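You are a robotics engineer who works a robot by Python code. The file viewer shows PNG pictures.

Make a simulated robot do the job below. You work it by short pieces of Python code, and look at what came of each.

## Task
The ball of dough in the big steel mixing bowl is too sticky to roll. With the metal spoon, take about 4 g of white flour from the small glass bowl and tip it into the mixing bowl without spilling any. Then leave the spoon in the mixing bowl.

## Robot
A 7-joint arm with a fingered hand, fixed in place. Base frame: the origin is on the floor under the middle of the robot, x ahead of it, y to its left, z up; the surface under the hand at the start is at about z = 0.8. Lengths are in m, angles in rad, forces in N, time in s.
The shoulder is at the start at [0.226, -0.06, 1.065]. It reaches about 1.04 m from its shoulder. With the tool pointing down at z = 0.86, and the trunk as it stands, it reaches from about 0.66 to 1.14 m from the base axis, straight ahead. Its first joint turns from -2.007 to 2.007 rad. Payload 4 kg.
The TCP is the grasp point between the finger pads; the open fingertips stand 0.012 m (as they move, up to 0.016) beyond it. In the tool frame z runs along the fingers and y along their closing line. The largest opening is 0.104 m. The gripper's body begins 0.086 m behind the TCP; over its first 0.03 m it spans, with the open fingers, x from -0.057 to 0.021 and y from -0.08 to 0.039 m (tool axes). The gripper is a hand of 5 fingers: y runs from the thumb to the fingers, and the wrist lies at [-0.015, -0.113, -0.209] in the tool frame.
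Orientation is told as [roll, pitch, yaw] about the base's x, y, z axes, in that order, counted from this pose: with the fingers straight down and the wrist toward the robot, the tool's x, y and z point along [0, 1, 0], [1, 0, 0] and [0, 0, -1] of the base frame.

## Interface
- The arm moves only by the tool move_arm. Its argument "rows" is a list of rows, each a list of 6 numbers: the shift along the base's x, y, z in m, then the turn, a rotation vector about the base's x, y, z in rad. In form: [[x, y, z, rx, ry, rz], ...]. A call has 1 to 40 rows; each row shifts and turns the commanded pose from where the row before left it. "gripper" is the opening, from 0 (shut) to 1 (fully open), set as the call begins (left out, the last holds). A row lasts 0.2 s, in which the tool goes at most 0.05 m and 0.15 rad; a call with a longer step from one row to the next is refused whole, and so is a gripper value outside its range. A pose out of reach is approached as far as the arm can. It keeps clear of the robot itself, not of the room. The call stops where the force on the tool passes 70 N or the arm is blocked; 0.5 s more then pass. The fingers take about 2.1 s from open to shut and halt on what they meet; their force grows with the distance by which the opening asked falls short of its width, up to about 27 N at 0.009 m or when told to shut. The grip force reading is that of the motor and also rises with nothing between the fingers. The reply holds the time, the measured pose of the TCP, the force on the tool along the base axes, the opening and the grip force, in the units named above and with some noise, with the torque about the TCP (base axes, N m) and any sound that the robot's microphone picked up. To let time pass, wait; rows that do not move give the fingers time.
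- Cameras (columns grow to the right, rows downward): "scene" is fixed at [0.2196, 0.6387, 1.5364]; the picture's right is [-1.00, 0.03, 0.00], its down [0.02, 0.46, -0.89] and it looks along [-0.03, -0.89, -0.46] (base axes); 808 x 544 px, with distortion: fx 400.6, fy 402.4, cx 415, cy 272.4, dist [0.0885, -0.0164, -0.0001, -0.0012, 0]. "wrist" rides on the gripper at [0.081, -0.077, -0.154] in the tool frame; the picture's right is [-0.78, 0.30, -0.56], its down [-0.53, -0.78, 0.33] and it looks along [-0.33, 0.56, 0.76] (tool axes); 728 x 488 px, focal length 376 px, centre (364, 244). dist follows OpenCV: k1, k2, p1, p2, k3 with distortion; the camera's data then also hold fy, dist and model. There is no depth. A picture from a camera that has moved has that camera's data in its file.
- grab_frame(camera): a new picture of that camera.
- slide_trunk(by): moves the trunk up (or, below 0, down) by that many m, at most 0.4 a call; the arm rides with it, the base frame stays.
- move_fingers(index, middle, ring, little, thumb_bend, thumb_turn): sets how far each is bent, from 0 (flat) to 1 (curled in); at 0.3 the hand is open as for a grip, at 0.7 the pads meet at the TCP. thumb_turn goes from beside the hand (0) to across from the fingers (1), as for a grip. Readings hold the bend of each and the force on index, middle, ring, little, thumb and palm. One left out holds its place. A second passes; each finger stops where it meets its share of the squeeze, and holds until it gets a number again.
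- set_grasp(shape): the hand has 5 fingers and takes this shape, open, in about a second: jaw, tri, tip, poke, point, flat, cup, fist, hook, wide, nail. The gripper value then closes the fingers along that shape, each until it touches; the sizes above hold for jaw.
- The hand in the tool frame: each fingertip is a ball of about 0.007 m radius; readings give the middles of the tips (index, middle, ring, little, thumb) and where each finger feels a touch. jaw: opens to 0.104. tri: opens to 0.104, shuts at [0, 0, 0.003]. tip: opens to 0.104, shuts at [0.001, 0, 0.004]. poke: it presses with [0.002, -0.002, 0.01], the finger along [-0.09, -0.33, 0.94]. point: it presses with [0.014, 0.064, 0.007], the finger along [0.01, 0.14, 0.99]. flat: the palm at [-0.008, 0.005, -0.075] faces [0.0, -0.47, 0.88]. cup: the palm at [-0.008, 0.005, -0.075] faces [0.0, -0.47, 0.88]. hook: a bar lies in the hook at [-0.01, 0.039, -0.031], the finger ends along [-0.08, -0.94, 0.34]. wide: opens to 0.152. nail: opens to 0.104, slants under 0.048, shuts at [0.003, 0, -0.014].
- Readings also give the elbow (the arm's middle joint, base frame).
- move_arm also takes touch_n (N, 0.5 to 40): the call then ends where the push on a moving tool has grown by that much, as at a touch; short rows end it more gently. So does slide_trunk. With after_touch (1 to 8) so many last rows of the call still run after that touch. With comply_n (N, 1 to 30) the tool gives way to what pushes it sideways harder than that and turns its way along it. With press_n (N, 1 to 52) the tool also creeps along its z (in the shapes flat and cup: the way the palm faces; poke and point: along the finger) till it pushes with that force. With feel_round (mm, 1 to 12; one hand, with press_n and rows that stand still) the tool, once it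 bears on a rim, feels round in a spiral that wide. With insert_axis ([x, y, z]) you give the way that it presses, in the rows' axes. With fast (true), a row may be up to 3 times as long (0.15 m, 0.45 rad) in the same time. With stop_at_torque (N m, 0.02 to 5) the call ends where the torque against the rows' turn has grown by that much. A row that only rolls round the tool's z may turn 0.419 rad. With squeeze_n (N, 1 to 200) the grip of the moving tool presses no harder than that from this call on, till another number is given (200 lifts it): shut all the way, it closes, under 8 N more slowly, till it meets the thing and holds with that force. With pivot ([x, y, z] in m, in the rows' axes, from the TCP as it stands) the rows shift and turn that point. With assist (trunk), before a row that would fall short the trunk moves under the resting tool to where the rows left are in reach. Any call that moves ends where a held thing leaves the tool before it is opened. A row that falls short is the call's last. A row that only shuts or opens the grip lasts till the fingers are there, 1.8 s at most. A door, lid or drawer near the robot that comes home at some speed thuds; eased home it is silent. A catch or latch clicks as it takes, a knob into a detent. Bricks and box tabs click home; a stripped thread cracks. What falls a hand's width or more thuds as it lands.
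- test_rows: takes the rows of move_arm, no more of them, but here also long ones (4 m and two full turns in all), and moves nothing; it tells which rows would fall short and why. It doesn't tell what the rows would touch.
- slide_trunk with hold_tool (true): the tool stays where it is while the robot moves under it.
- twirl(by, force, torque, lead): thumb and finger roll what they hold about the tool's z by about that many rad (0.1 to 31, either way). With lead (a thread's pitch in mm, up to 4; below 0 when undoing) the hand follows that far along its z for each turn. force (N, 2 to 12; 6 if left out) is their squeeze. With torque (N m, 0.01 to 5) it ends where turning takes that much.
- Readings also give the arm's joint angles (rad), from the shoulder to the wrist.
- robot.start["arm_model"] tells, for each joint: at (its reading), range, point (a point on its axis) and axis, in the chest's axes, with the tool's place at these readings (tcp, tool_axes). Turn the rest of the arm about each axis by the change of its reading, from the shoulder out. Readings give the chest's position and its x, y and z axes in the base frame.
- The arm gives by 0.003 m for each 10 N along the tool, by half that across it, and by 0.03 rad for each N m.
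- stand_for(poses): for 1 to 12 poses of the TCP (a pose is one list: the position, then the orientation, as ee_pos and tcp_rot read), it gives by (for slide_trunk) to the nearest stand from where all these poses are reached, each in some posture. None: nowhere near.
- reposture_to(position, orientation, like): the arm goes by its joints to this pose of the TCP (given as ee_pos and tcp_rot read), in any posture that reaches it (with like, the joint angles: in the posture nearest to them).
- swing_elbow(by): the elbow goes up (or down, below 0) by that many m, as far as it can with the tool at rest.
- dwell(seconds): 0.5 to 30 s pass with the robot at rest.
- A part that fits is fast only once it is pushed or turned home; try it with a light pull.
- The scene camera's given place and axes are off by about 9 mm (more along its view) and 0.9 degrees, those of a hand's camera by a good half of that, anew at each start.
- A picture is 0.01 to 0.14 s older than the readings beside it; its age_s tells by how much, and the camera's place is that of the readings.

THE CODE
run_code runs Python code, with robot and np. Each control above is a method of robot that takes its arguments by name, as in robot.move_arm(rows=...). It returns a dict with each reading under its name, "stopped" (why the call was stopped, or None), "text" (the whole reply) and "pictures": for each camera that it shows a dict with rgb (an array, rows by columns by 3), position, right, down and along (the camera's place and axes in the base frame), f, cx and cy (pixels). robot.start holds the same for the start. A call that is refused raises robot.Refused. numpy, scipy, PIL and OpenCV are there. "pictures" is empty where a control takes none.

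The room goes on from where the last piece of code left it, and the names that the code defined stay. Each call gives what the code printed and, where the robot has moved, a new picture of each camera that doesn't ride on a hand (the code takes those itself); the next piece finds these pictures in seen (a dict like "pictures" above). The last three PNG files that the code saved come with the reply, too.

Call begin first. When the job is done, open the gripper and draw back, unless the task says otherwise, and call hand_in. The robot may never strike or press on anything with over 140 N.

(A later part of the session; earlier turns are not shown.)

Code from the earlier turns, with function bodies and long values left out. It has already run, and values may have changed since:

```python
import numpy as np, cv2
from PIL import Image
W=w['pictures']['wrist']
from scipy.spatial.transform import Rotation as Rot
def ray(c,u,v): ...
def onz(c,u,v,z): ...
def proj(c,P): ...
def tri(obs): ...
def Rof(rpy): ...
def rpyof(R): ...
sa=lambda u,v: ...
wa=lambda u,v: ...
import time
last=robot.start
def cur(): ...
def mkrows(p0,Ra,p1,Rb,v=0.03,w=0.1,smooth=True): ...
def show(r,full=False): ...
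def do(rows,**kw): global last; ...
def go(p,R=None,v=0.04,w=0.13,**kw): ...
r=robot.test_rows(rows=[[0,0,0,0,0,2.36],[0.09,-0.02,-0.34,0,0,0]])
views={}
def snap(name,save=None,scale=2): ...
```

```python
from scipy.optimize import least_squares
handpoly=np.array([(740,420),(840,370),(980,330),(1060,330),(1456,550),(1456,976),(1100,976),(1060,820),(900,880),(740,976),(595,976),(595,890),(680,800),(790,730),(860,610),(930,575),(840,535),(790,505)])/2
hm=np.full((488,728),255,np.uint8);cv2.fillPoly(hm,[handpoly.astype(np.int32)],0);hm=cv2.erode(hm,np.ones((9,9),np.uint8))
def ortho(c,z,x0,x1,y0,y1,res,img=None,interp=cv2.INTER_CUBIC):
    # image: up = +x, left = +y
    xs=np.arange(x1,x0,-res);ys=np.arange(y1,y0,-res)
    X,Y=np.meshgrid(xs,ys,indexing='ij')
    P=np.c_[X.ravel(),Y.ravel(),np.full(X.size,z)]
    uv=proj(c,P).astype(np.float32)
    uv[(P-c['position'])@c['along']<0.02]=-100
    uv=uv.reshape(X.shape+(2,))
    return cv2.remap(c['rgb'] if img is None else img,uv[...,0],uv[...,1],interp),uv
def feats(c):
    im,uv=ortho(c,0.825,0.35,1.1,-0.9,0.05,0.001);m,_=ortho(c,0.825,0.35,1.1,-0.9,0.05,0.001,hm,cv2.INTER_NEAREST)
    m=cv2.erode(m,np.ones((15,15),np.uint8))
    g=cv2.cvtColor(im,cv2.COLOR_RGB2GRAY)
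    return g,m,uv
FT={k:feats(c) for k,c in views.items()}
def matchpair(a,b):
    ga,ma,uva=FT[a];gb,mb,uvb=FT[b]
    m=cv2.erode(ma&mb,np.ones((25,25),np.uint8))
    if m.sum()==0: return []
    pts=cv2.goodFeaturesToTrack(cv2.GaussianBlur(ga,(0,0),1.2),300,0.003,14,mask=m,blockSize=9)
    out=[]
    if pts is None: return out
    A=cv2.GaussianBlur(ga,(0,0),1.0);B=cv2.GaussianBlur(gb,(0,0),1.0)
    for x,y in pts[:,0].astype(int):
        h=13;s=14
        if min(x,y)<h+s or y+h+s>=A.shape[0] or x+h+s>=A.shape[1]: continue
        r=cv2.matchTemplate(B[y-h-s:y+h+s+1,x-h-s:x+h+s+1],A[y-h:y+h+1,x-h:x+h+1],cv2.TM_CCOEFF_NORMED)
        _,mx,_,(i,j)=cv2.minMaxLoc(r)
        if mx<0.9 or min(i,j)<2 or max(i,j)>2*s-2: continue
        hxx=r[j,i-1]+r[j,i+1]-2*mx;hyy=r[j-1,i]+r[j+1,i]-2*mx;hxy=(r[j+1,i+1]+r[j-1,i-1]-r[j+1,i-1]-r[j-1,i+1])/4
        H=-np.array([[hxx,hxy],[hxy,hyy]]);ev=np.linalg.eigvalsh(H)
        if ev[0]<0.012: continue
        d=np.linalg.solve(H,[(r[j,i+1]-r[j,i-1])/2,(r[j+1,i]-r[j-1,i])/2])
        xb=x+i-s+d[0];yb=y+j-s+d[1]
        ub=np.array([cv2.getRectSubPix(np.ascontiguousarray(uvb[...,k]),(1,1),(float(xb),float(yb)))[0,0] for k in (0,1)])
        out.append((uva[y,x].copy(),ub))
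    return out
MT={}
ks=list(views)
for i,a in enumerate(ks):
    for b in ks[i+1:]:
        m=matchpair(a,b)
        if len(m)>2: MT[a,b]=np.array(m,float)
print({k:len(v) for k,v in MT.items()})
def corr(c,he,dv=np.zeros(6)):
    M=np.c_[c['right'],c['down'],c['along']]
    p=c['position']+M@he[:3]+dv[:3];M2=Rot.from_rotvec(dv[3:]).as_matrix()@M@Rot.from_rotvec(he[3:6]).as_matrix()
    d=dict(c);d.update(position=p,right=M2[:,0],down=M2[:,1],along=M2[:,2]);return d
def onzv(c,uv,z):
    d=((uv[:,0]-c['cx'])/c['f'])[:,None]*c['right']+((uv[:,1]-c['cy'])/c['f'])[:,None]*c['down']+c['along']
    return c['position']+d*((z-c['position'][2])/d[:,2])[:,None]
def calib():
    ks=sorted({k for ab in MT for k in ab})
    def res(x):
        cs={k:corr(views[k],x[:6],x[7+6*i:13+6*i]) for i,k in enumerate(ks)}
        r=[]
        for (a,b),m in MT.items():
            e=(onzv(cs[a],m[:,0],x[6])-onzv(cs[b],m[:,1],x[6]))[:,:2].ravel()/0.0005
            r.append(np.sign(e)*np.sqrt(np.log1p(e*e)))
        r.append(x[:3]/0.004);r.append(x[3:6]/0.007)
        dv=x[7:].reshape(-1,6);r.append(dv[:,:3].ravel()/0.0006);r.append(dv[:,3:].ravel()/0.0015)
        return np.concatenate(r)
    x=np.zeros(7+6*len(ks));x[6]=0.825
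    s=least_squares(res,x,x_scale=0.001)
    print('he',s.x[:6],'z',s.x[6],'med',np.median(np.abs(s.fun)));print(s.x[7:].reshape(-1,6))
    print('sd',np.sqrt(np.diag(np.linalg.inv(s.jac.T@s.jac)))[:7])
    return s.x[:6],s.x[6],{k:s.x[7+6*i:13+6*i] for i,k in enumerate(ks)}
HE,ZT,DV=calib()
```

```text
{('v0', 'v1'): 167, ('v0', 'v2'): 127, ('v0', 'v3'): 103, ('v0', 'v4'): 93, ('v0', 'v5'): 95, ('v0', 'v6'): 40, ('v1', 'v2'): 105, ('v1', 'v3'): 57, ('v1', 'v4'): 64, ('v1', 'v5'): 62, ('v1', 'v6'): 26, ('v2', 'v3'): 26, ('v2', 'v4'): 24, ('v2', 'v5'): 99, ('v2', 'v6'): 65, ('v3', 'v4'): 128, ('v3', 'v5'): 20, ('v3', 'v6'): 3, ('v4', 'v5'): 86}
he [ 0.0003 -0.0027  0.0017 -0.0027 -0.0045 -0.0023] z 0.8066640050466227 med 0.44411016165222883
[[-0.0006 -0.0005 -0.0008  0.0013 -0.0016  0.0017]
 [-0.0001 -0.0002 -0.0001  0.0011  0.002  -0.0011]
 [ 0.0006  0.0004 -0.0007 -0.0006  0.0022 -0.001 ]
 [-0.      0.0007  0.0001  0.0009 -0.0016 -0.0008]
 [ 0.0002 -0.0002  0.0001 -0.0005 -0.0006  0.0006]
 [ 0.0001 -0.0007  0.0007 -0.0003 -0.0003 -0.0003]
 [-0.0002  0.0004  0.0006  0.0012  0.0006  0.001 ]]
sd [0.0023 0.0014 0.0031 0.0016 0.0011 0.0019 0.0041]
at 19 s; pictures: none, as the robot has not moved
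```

```python
def feats(c):
    im,uv=ortho(c,ZT,0.35,1.1,-0.9,0.05,0.001);m,_=ortho(c,ZT,0.35,1.1,-0.9,0.05,0.001,hm,cv2.INTER_NEAREST)
    m=cv2.erode(m,np.ones((15,15),np.uint8))
    return cv2.cvtColor(im,cv2.COLOR_RGB2GRAY),m,uv
def rematch(keys):
    global FT,MT
    FT={k:feats(corr(views[k],HE)) for k in keys};MT={}
    for i,a in enumerate(keys):
        for b in keys[i+1:]:
            m=matchpair(a,b)
            if len(m)>4: MT[a,b]=np.array(m,float)
rematch(list(views));HE,ZT,DV=calib()
def C(k): return corr(views[k],HE,DV.get(k,np.zeros(6)))
def o2(k,u,v): return (C(k),u/2-.25,v/2-.25)
print('hend',tri([o2('v0',474,536),o2('v1',388,410),o2('v2',134,432),o2('v3',728,463),o2('v4',748,383),o2('v5',500,227)]))
print('neck',tri([o2('v0',537,701),o2('v1',477,646),o2('v2',415,585),o2('v3',717,648),o2('v4',811,570),o2('v5',690,367)]))
print('tip',tri([o2('v0',562,792),o2('v1',512,780),o2('v2',529,655),o2('v3',702,767),o2('v4',829,678)]))
print('flour pit',tri([o2('v0',150,835),o2('v3',336,473),o2('v4',442,561),o2('v5',471,655)]))
print('flour pit2',tri([o2('v0',141,911),o2('v3',276,537),o2('v4',422,645),o2('v5',526,721)]))
ims=[ortho(C(k),0.818,0.6,0.82,-0.54,-0.32,0.0004)[0] for k in ['v0','v1','v2','v3','v4','v5']]
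Image.fromarray(np.vstack([np.hstack(ims[:3]),np.hstack(ims[3:])])).save('a.png')
ims=[ortho(C(k),0.85,0.46,0.64,-0.41,-0.23,0.0003)[0] for k in ['v0','v3','v4','v5']]
Image.fromarray(np.vstack([np.hstack(ims[:2]),np.hstack(ims[2:])])).save('b.png')
```

```text
he [ 0.0004 -0.0027  0.0018 -0.0025 -0.0043 -0.0026] z 0.8067636650134166 med 0.41256656575636175
[[-0.0007 -0.0006 -0.0008  0.0013 -0.0016  0.0017]
 [ 0.0001 -0.0001 -0.0002  0.001   0.0022 -0.0012]
 [ 0.0006  0.0004 -0.0006 -0.0004  0.0021 -0.001 ]
 [-0.      0.0007  0.0004  0.0006 -0.0012 -0.0008]
 [ 0.0001 -0.0001 -0.     -0.0009 -0.0009  0.0006]
 [ 0.0001 -0.0008  0.0006 -0.0003 -0.0007 -0.0005]
 [-0.0002  0.0005  0.0006  0.0011  0.0002  0.0013]]
sd [0.0023 0.0014 0.0031 0.0015 0.0011 0.0018 0.0041]
hend (array([ 0.771 , -0.359 ,  0.8085]), array([0.0015, 0.0009, 0.0012, 0.0011, 0.0001, 0.0001]))
neck (array([ 0.685 , -0.4506,  0.825 ]), array([0.0009, 0.0006, 0.0003, 0.0002, 0.0003, 0.001 ]))
tip (array([ 0.6426, -0.4947,  0.8218]), array([0.0015, 0.0015, 0.0013, 0.0031, 0.0015]))
flour pit (array([ 0.5425, -0.298 ,  0.8473]), array([0.0005, 0.0006, 0.0003, 0.0005]))
flour pit2 (array([ 0.5134, -0.3145,  0.8464]), array([0.0003, 0.0004, 0.0003, 0.0003]))
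at 19 s; pictures: a.png, b.png
```

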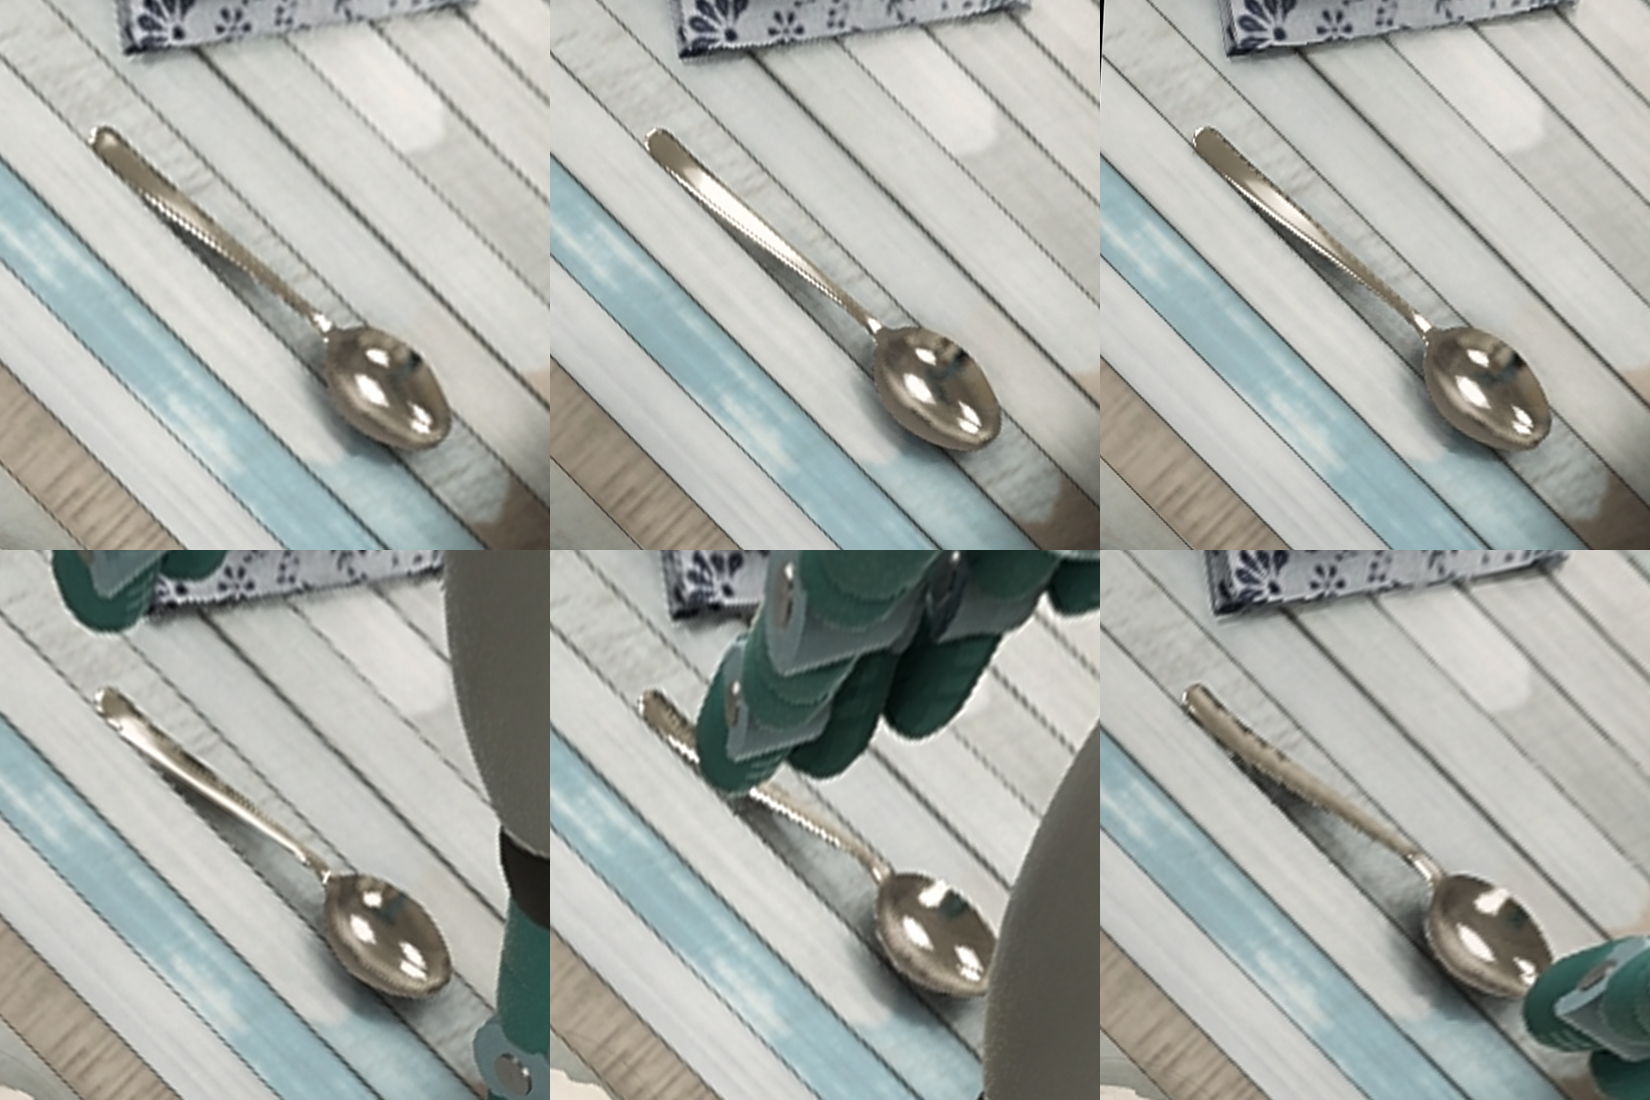

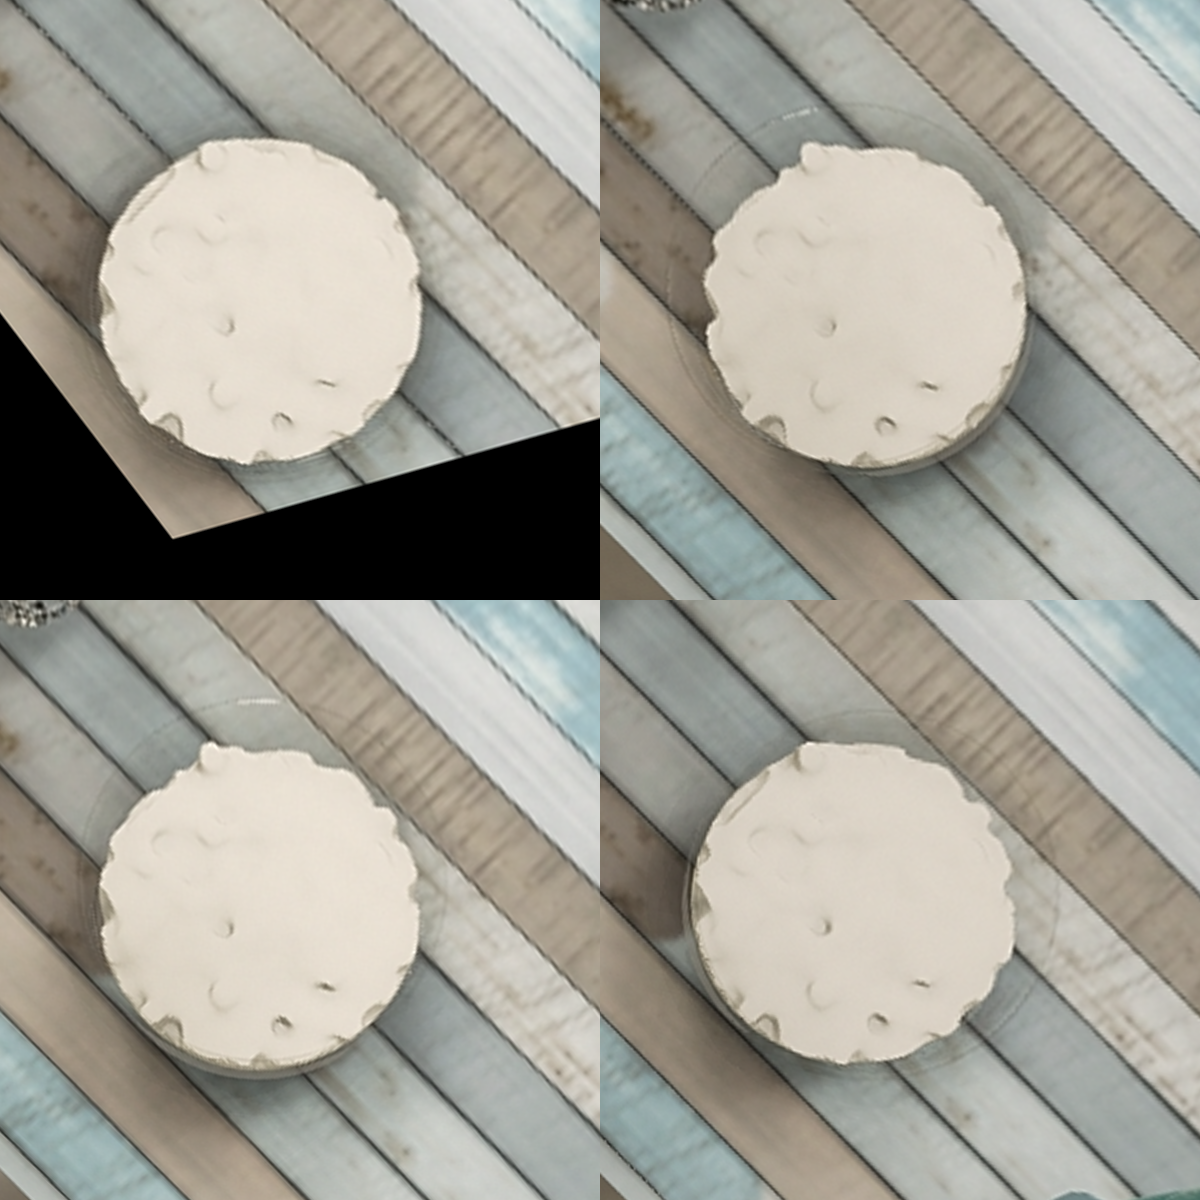

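```python
t=time.time()
r=robot.dwell(seconds=10);print(r['text']);print(time.time()-t)
for i in range(5):
    r=robot.dwell(seconds=10);print(r['contact_force'],r['wrist_torque'],[ (k,v) for k,v in r.items() if 'mean' in k])
print(time.time()-t)
```

```text
time: 28.7
ee_pos: [0.5303, -0.622, 1.0779]
tcp_rot: [0.003, 0.002, -0.898]
contact_force: [0.5, 0.3, 0.1]
mean force: [0.0, -0.03, -0.06]
wrist_torque: [-0.02, 0.0, -0.01]
grip_width: 0.1038
grasp_force: 0.1
shape: jaw
bend: [0.3, 0.3, 0.3, 0.3, 0.3, 0.97]
finger forces: [0.1, 0.1, 0.1, 0.0, 0.1, 0.0]
fingertips: [[0.0062, 0.0576, 0.0025], [-0.0109, 0.0598, 0.0044], [-0.0281, 0.0594, -0.0001], [-0.0427, 0.0569, -0.0187], [-0.0003, -0.0591, 0.0019]]
joint angles: [0.681, 0.415, -0.6, 1.751, 0.834, 0.541, -0.89]
elbow: [0.3655, -0.2044, 1.4407]
trunk travel left (down, up): [-0.6, 0.31]
chest position: [0.2265, -0.0004, 1.0653]
chest axes: [[1.0, 0.0, -0.0008], [0.0, 1.0, 0.0009], [0.0008, -0.0009, 1.0]]
6.50596022605896
[-0.7, -0.3, 0.6] [0.01, 0.02, 0.0] [('mean force', [0.1, 0.03, -0.03])]
[0.5, -1.0, 0.5] [0.02, 0.01, 0.0] [('mean force', [0.06, -0.03, -0.05])]
[-0.1, -0.7, 0.0] [-0.02, 0.02, 0.01] [('mean force', [0.0, 0.03, 0.01])]
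[-0.2, -0.2, -0.4] [-0.05, 0.01, 0.02] [('mean force', [0.0, 0.03, -0.03])]
[0.2, 0.1, -0.4] [-0.02, -0.02, 0.04] [('mean force', [0.01, 0.1, -0.05])]
48.69752216339111
at 79 s; pictures: scene
```

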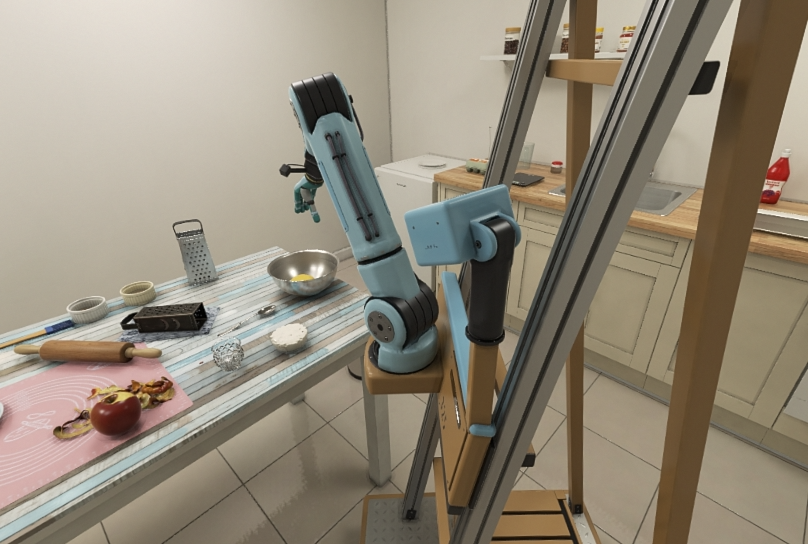

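```python
AM=robot.start['arm_model'];qa=np.array(AM['at']);AP=np.array(AM['point']);AX=np.array(AM['axis']);AX/=np.linalg.norm(AX,axis=1)[:,None];RG=np.array(AM['range'])
print(np.array(AM['tool_axes']))
TA=np.array(AM['tool_axes']).T
def fk(q,chest=None,pts=False):
    if chest is None: chest=np.array(last['chest position'])
    R=np.eye(3);t=np.zeros(3);P=[]
    for i in range(7):
        P.append(R@AP[i]+t+chest)
        Ri=Rot.from_rotvec(AX[i]*(q[i]-qa[i])).as_matrix()
        t=R@(AP[i]-Ri@AP[i])+t;R=R@Ri
    p=R@np.array(AM['tcp'])+t+chest
    return (p,R@TA,np.array(P)) if pts else (p,R@TA)
p,R=fk(last['joint angles']);print(p,rpyof(R),last['ee_pos'],last['tcp_rot'])
def ik(p,R,q0,chest=None,wm=0.003):
    def f(q):
        a,B=fk(q,chest);m=np.minimum(q-RG[:,0],RG[:,1]-q)
        return np.r_[(a-p)*10,Rot.from_matrix(B@R.T).as_rotvec()*2,wm*np.maximum(0,0.6-m)*10,0.001*(q-q0)]
    s=least_squares(f,np.clip(q0,RG[:,0]+1e-3,RG[:,1]-1e-3),bounds=(RG[:,0],RG[:,1]),max_nfev=80)
    return s.x,np.linalg.norm(s.fun[:6]),np.min(np.minimum(s.x-RG[:,0],RG[:,1]-s.x))
rng=np.random.default_rng(0)
ch=np.array(last['chest position'])
for dz in [0,0.1,-0.1]:
    sols=[]
    for i in range(14):
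        q,e,m=ik(np.array([0.716,-0.418,0.825]),Rof([0,0,np.radians(136.6)]),rng.uniform(RG[:,0],RG[:,1])*0.7,ch+[0,0,dz])
        if e<0.01 and not any(np.abs(q-s).max()<0.4 for s in sols):
            sols.append(q);print(dz,q,round(m,2),'elbow',fk(q,ch+[0,0,dz],True)[2][3])
```

```text
[[-0.0001  1.     -0.0024]
 [ 1.      0.0001  0.0012]
 [ 0.0012 -0.0024 -1.    ]]
[ 0.5295 -0.6199  1.0807] [ 0.0051  0.0008 -0.8966] [0.5303, -0.6218, 1.0778] [0.004, 0.004, -0.894]
0 [ 0.2082  1.3057 -0.9672  1.1104  0.8034  1.7947  2.7902] 0.21 elbow [ 0.625  -0.1777  1.1554]
0 [ 1.027   1.2731  0.8894  1.1104 -0.6018  1.6991 -2.5971] 0.31 elbow [ 0.4658 -0.3967  1.1665]
0 [ 0.2468  1.258  -0.851   1.1106 -2.4291 -1.7483 -0.3014] 0.26 elbow [ 0.6173 -0.1893  1.1716]
0 [ 1.0708  1.3331  1.0292  1.1106  2.4271 -1.7493  0.6101] 0.26 elbow [ 0.4557 -0.4091  1.146 ]
0.1 [ 1.0147  1.447   0.9018  1.0444 -0.7223  1.6288 -2.6025] 0.38 elbow [ 0.4761 -0.403   1.194 ]
0.1 [ 1.0315  1.4689  0.9555  1.0446  2.371  -1.6498  0.5617] 0.36 elbow [ 0.4716 -0.4068  1.1864]
0.1 [ 0.229   1.4695 -0.956   1.0444  0.9094  1.7168  2.799 ] 0.2 elbow [ 0.6313 -0.1878  1.1862]
0.1 [ 0.2813  1.4069 -0.7966  1.0446 -2.3723 -1.6491 -0.2816] 0.36 elbow [ 0.624  -0.2046  1.2078]
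-0.1 [ 0.2349  1.1307 -0.8955  1.0961 -2.4903 -1.8778 -0.2947] 0.13 elbow [ 0.6017 -0.1817  1.1242]
-0.1 [ 1.0857  1.2162  1.0999  1.0962  2.489  -1.8785  0.6374] 0.13 elbow [ 0.4456 -0.4003  1.0964]
-0.1 [ 0.2072  1.1654 -0.9829  1.096   0.7118  1.9081  2.8076] 0.1 elbow [ 0.6086 -0.1742  1.113 ]
-0.1 [ 1.017   1.1213  0.8703  1.096  -0.4883  1.8095 -2.6157] 0.2 elbow [ 0.4584 -0.3778  1.1272]
at 79 s; pictures: none, as the robot has not moved
```

```python
def fitcircle(rays,x0):
    def f(x):
        return [np.linalg.norm((o+d*(x[2]-o[2])/d[2])[:2]-x[:2])-x[3] for o,d in rays]
    s=least_squares(f,x0,loss='soft_l1',f_scale=0.001);print(s.x,np.round(s.fun*1000,1));return s.x
def oray(k,u,v):
    P=np.array([0.64-v*0.0003,-0.23-u*0.0003,0.85]);o=C(k)['position'];d=P-o;return o,d/np.linalg.norm(d)
rays=[oray('v3',u-600,v) for u,v in [(800,113),(860,104),(950,125),(700,195),(668,290),(680,365)]]+[oray('v4',u,v-600) for u,v in [(258,701),(190,708),(110,770),(85,850),(95,950)]]+[oray('v5',u-600,v-600) for u,v in [(880,711),(1058,890),(1040,975),(950,1055)]]+[oray('v0',u,v) for u,v in [(85,300),(110,410),(200,478)]]
GB=fitcircle(rays,[0.549,-0.308,0.865,0.055])
rays=[ray(*o2('v6',u,v)) for u,v in [(114,670),(420,379),(707,640),(410,957),(200,465),(620,455),(200,873),(600,885)]]+[ray(*o2('v2',u,v)) for u,v in [(660,680),(720,535),(780,492),(1043,850),(1010,950),(950,548)]]+[ray(*o2('v1',u,v)) for u,v in [(560,935),(650,825),(740,775),(985,960)]]+[ray(*o2('v0',u,v)) for u,v in [(580,930),(650,825),(720,788),(893,950)]]+[ray(*o2('v3',u,v)) for u,v in [(930,872),(1000,965)]]
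MB=fitcircle(rays,[0.6,-0.65,0.89,0.11])
def circ(c,n=90):
    a=np.linspace(0,2*np.pi,n,endpoint=False);return np.c_[c[0]+c[3]*np.cos(a),c[1]+c[3]*np.sin(a),np.full(n,c[2])]
def crop(c,P,half,out=600,over=[],gain=1):
    u,v=proj(c,P)[0] if len(P)==3 else P;s=out/(2*half)
    M=np.array([[s,0,out/2-s*u],[0,s,out/2-s*v]])
    im=cv2.warpAffine(c['rgb'],M,(out,out),flags=cv2.INTER_CUBIC)
    if gain!=1:
        f=im.astype(float);b=cv2.GaussianBlur(f,(0,0),20);im=np.clip(b+(f-b)*gain,0,255).astype(np.uint8)
    for j,Q in enumerate(over):
        for a in proj(c,Q):
            cv2.circle(im,(int(round(s*(a[0]-u)+out/2)),int(round(s*(a[1]-v)+out/2))),1,[(255,0,0),(0,0,255),(0,200,0),(255,0,255)][j%4],-1)
    return im
def grid(ims,n):
    while len(ims)%n: ims=ims+[np.zeros_like(ims[0])]
    return np.vstack([np.hstack(ims[i:i+n]) for i in range(0,len(ims),n)])
def save(im,f): Image.fromarray(im).save(f)
save(grid([crop(C(k),GB[:3],90,600,[circ(GB,36)],2.5) for k in ['v0','v3','v4','v5']],2),'a.png')
save(grid([crop(C(k),MB[:3],170,600,[circ(MB)]) for k in ['v0','v1','v2','v6']],2),'b.png')
print('dough',tri([o2('v6',422,625),o2('v2',780,700),o2('v4',965,925)]))
```

```text
[ 0.5503 -0.3084  0.861   0.0532] [-0.5  0.   1.9 -1.8 -0.   1.3 -0.4  1.8  1.9 -0.9 -1.  -0.2 -0.2 -0.1 -2.  -1.4  1.8  2.2]
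[ 0.5671 -0.6212  0.907   0.119 ] [-1.  -0.1 -0.2 -0.7  1.1  0.3 -2.1 -0.1 -0.1 -0.7  0.3  1.7  1.  -0.1 -0.2  0.1  0.5 -4.   0.7  0.8  0.5 -1.  -0.9  1.1]
dough (array([ 0.5845, -0.6281,  0.8273]), array([0.0018, 0.0019, 0.0022]))
at 79 s; pictures: a.png, b.png
```

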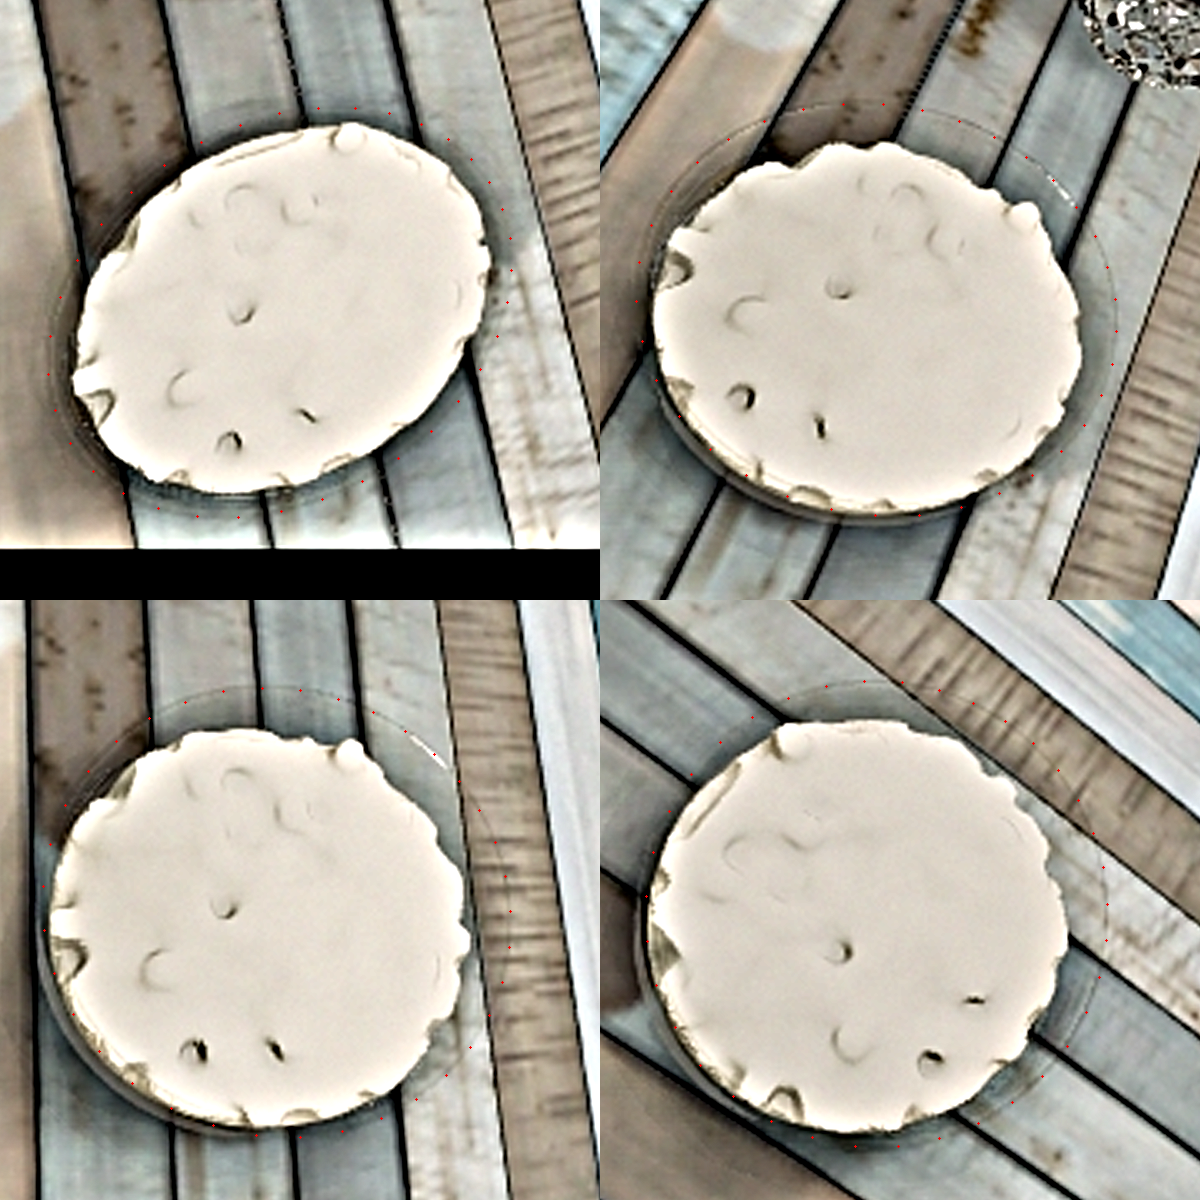

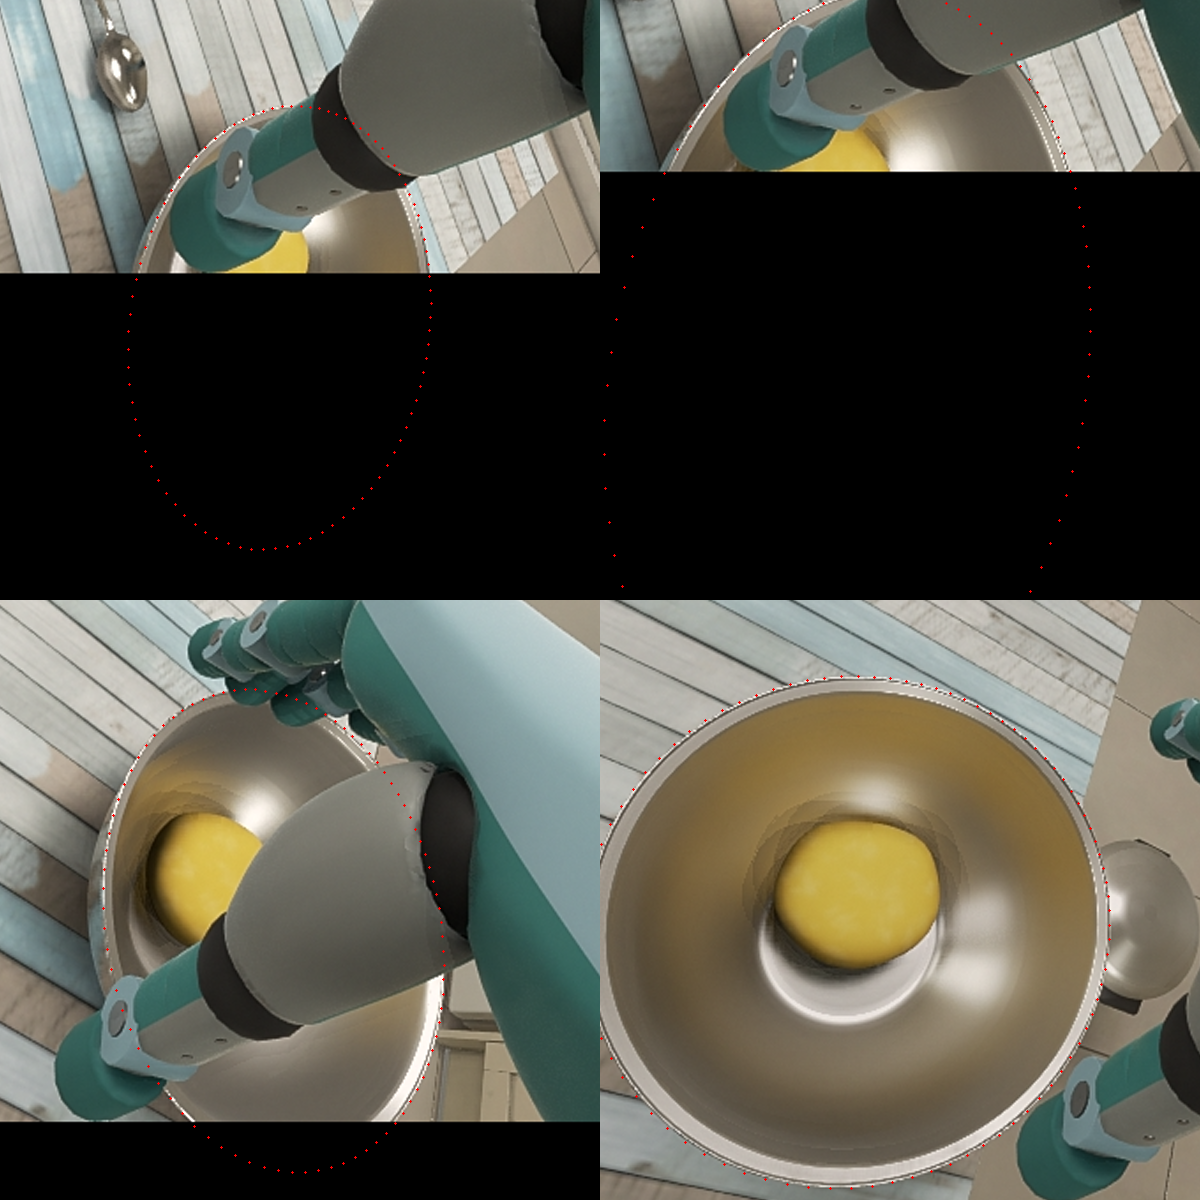

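```python
go([0.66,-0.44,1.03],[0,0,0.3])
def fing(r): print(r['grip_width'],r['grasp_force'],'bend',r['bend'],'ff',r['finger forces'],'\n  tips',r['fingertips'])
last=robot.set_grasp(shape='tri');fing(last)
Z=[0]*6
ims=[]
for g in [0.4,0.25,0.12,0.06]:
    do([Z]*5,gripper=g);fing(last);ims.append(snap('tmp')['rgb'])
del views['tmp']
save(grid(ims,2),'a.png')
p0,Ra=cur()
print(robot.test_rows(rows=mkrows(p0,Ra,[0.716,-0.418,0.95],Rof([0,0,np.radians(136.6)]),0.05,0.15)+[[0,0,-0.125,0,0,0]])['text'])
```

```text
t 82.3 pos [0.6599, -0.4394, 1.0299] rot [-0.001, -0.003, 0.296] F [0.1, 0.1, -0.7] T [0.0, 0.01, 0.0] w 0.1038 g 0.0 stop None
0.102 0.0 bend [0.31, 0.3, 0.93, 0.93, 0.3, 0.97] ff [0.1, 0.0, 0.0, 0.0, 0.1, 0.0] 
  tips [[0.0086, 0.0578, 0.0031], [-0.0097, 0.0591, 0.0042], [-0.0256, -0.007, -0.0522], [-0.0357, -0.0091, -0.0581], [-0.0003, -0.0591, 0.0019]]
0.04 0.0 bend [0.54, 0.54, 0.95, 0.96, 0.54, 1.0] ff [0.1, 0.0, 0.0, 0.0, 0.0, 0.0] 
  tips [[0.009, 0.0284, 0.0041], [-0.0093, 0.0274, 0.0034], [-0.0243, -0.0069, -0.055], [-0.0374, -0.0076, -0.0617], [-0.0005, -0.0289, 0.0032]]
0.0236 0.0 bend [0.6, 0.6, 0.95, 0.96, 0.61, 1.0] ff [0.0, 0.1, 0.0, 0.1, 0.1, 0.1] 
  tips [[0.0088, 0.0198, 0.004], [-0.0092, 0.0201, 0.0038], [-0.0251, -0.007, -0.0563], [-0.0374, -0.0076, -0.0617], [0.0003, -0.0213, 0.0037]]
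0.0126 0.0 bend [0.65, 0.65, 0.95, 0.96, 0.65, 1.0] ff [0.0, 0.0, 0.0, 0.0, 0.0, 0.1] 
  tips [[0.0079, 0.0131, 0.0039], [-0.0097, 0.0137, 0.0042], [-0.0251, -0.007, -0.0563], [-0.0374, -0.0076, -0.0617], [0.0003, -0.015, 0.0029]]
0.0055 0.1 bend [0.68, 0.68, 0.95, 0.96, 0.68, 1.0] ff [0.1, 0.0, 0.0, 0.0, 0.0, 0.0] 
  tips [[0.0091, 0.0098, 0.0033], [-0.0096, 0.0106, 0.0024], [-0.0248, -0.0067, -0.0545], [-0.0358, -0.0084, -0.0614], [-0.0003, -0.012, 0.0027]]
every row is in reach
fingertips at the last pose, as now bent (base frame): [[0.703, -0.417, 0.822], [0.715, -0.404, 0.823], [0.738, -0.404, 0.881], [0.747, -0.397, 0.888], [0.725, -0.426, 0.823]]
at 90 s; pictures: scene, a.png
```

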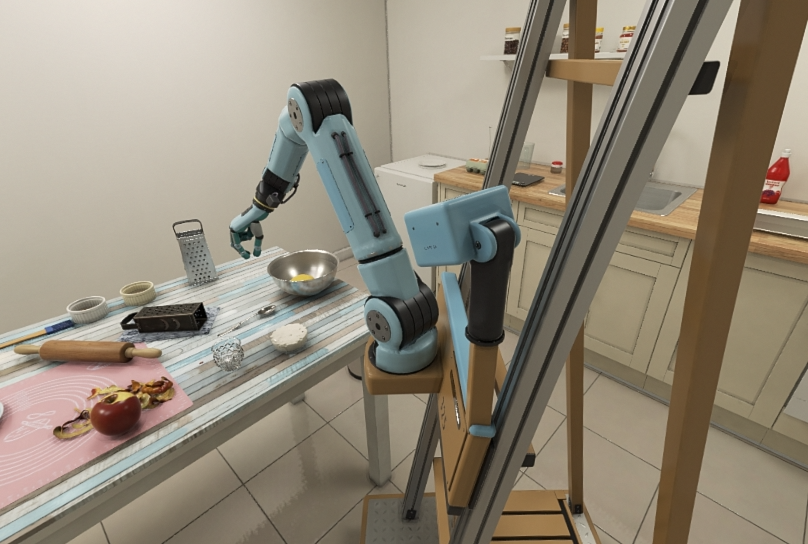

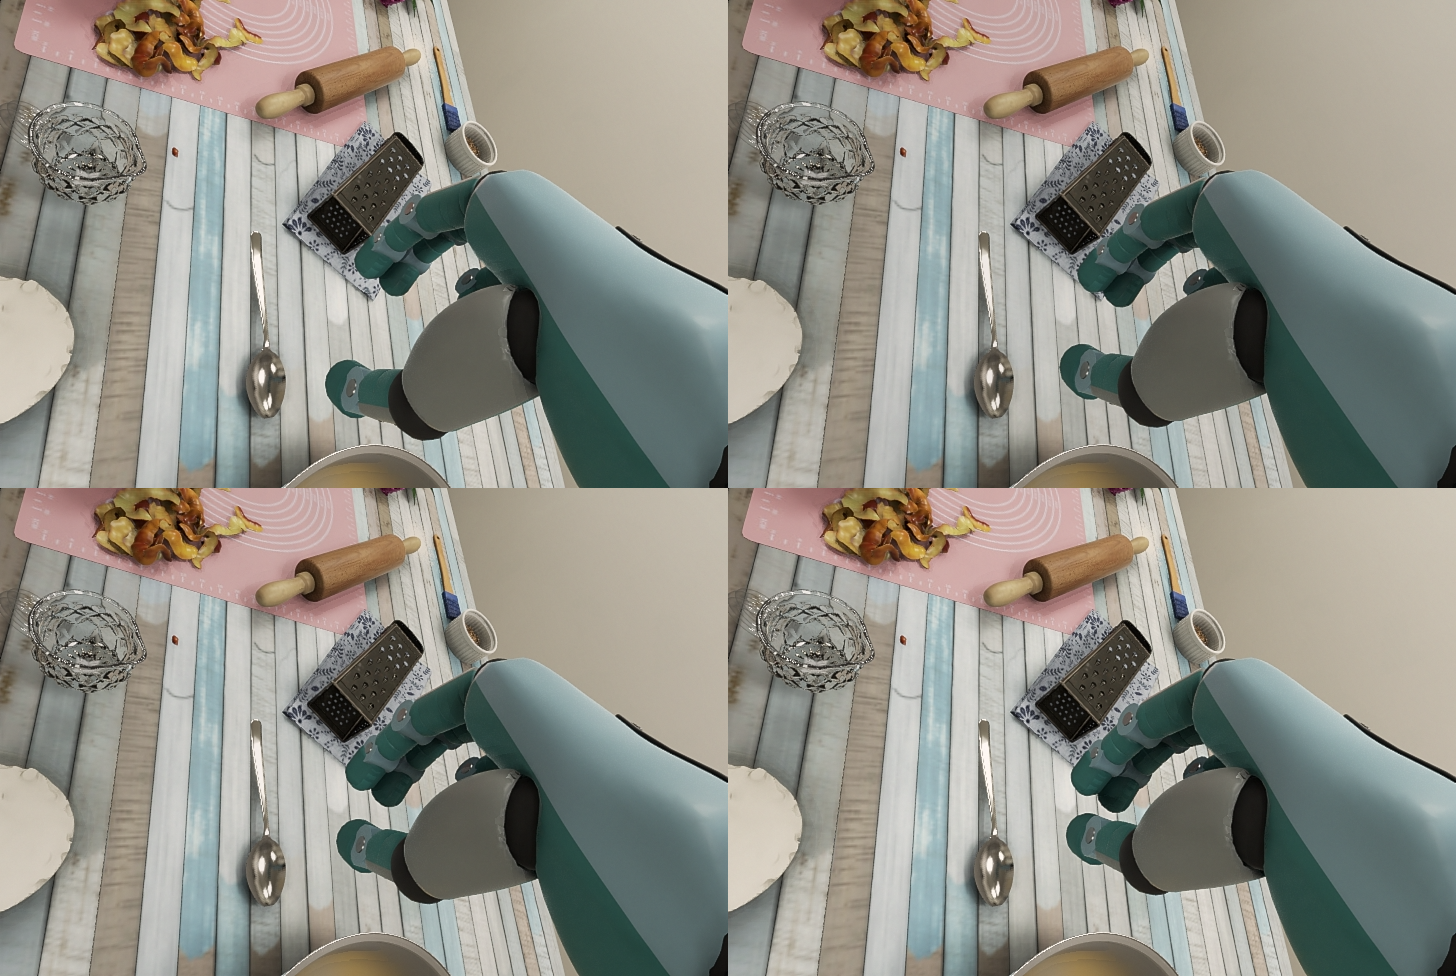

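```python
do([Z]*3,gripper=0.25)
go([0.66,-0.47,0.93],[0,0,-0.3]);last=robot.dwell(seconds=0.5);snap('s1')
go([0.60,-0.43,0.92],[0,0,-1.1]);last=robot.dwell(seconds=0.5);snap('s2')
go([0.70,-0.49,0.93],[0,0,0.7]);last=robot.dwell(seconds=0.5);snap('s3')
for k,f in zip(['s1','s2','s3'],['a.png','b.png','c.png']): Image.fromarray(views[k]['rgb']).resize((1456,976),Image.LANCZOS).save(f)
```

```text
t 93.6 pos [0.6595, -0.4699, 0.9298] rot [0.002, 0.0, -0.3] F [0.2, 0.0, 0.2] T [0.03, 0.01, -0.02] w 0.0241 g 0.1 stop None
t 96.5 pos [0.6011, -0.4294, 0.9206] rot [-0.002, -0.003, -1.099] F [-0.2, 0.4, 0.0] T [0.01, -0.03, -0.03] w 0.0241 g 0.1 stop None
t 102.5 pos [0.6993, -0.4894, 0.93] rot [0.002, 0.002, 0.692] F [-0.3, 0.6, 0.1] T [-0.03, -0.02, -0.01] w 0.0241 g 0.0 stop None
at 103 s; pictures: scene, a.png, b.png, c.png
```

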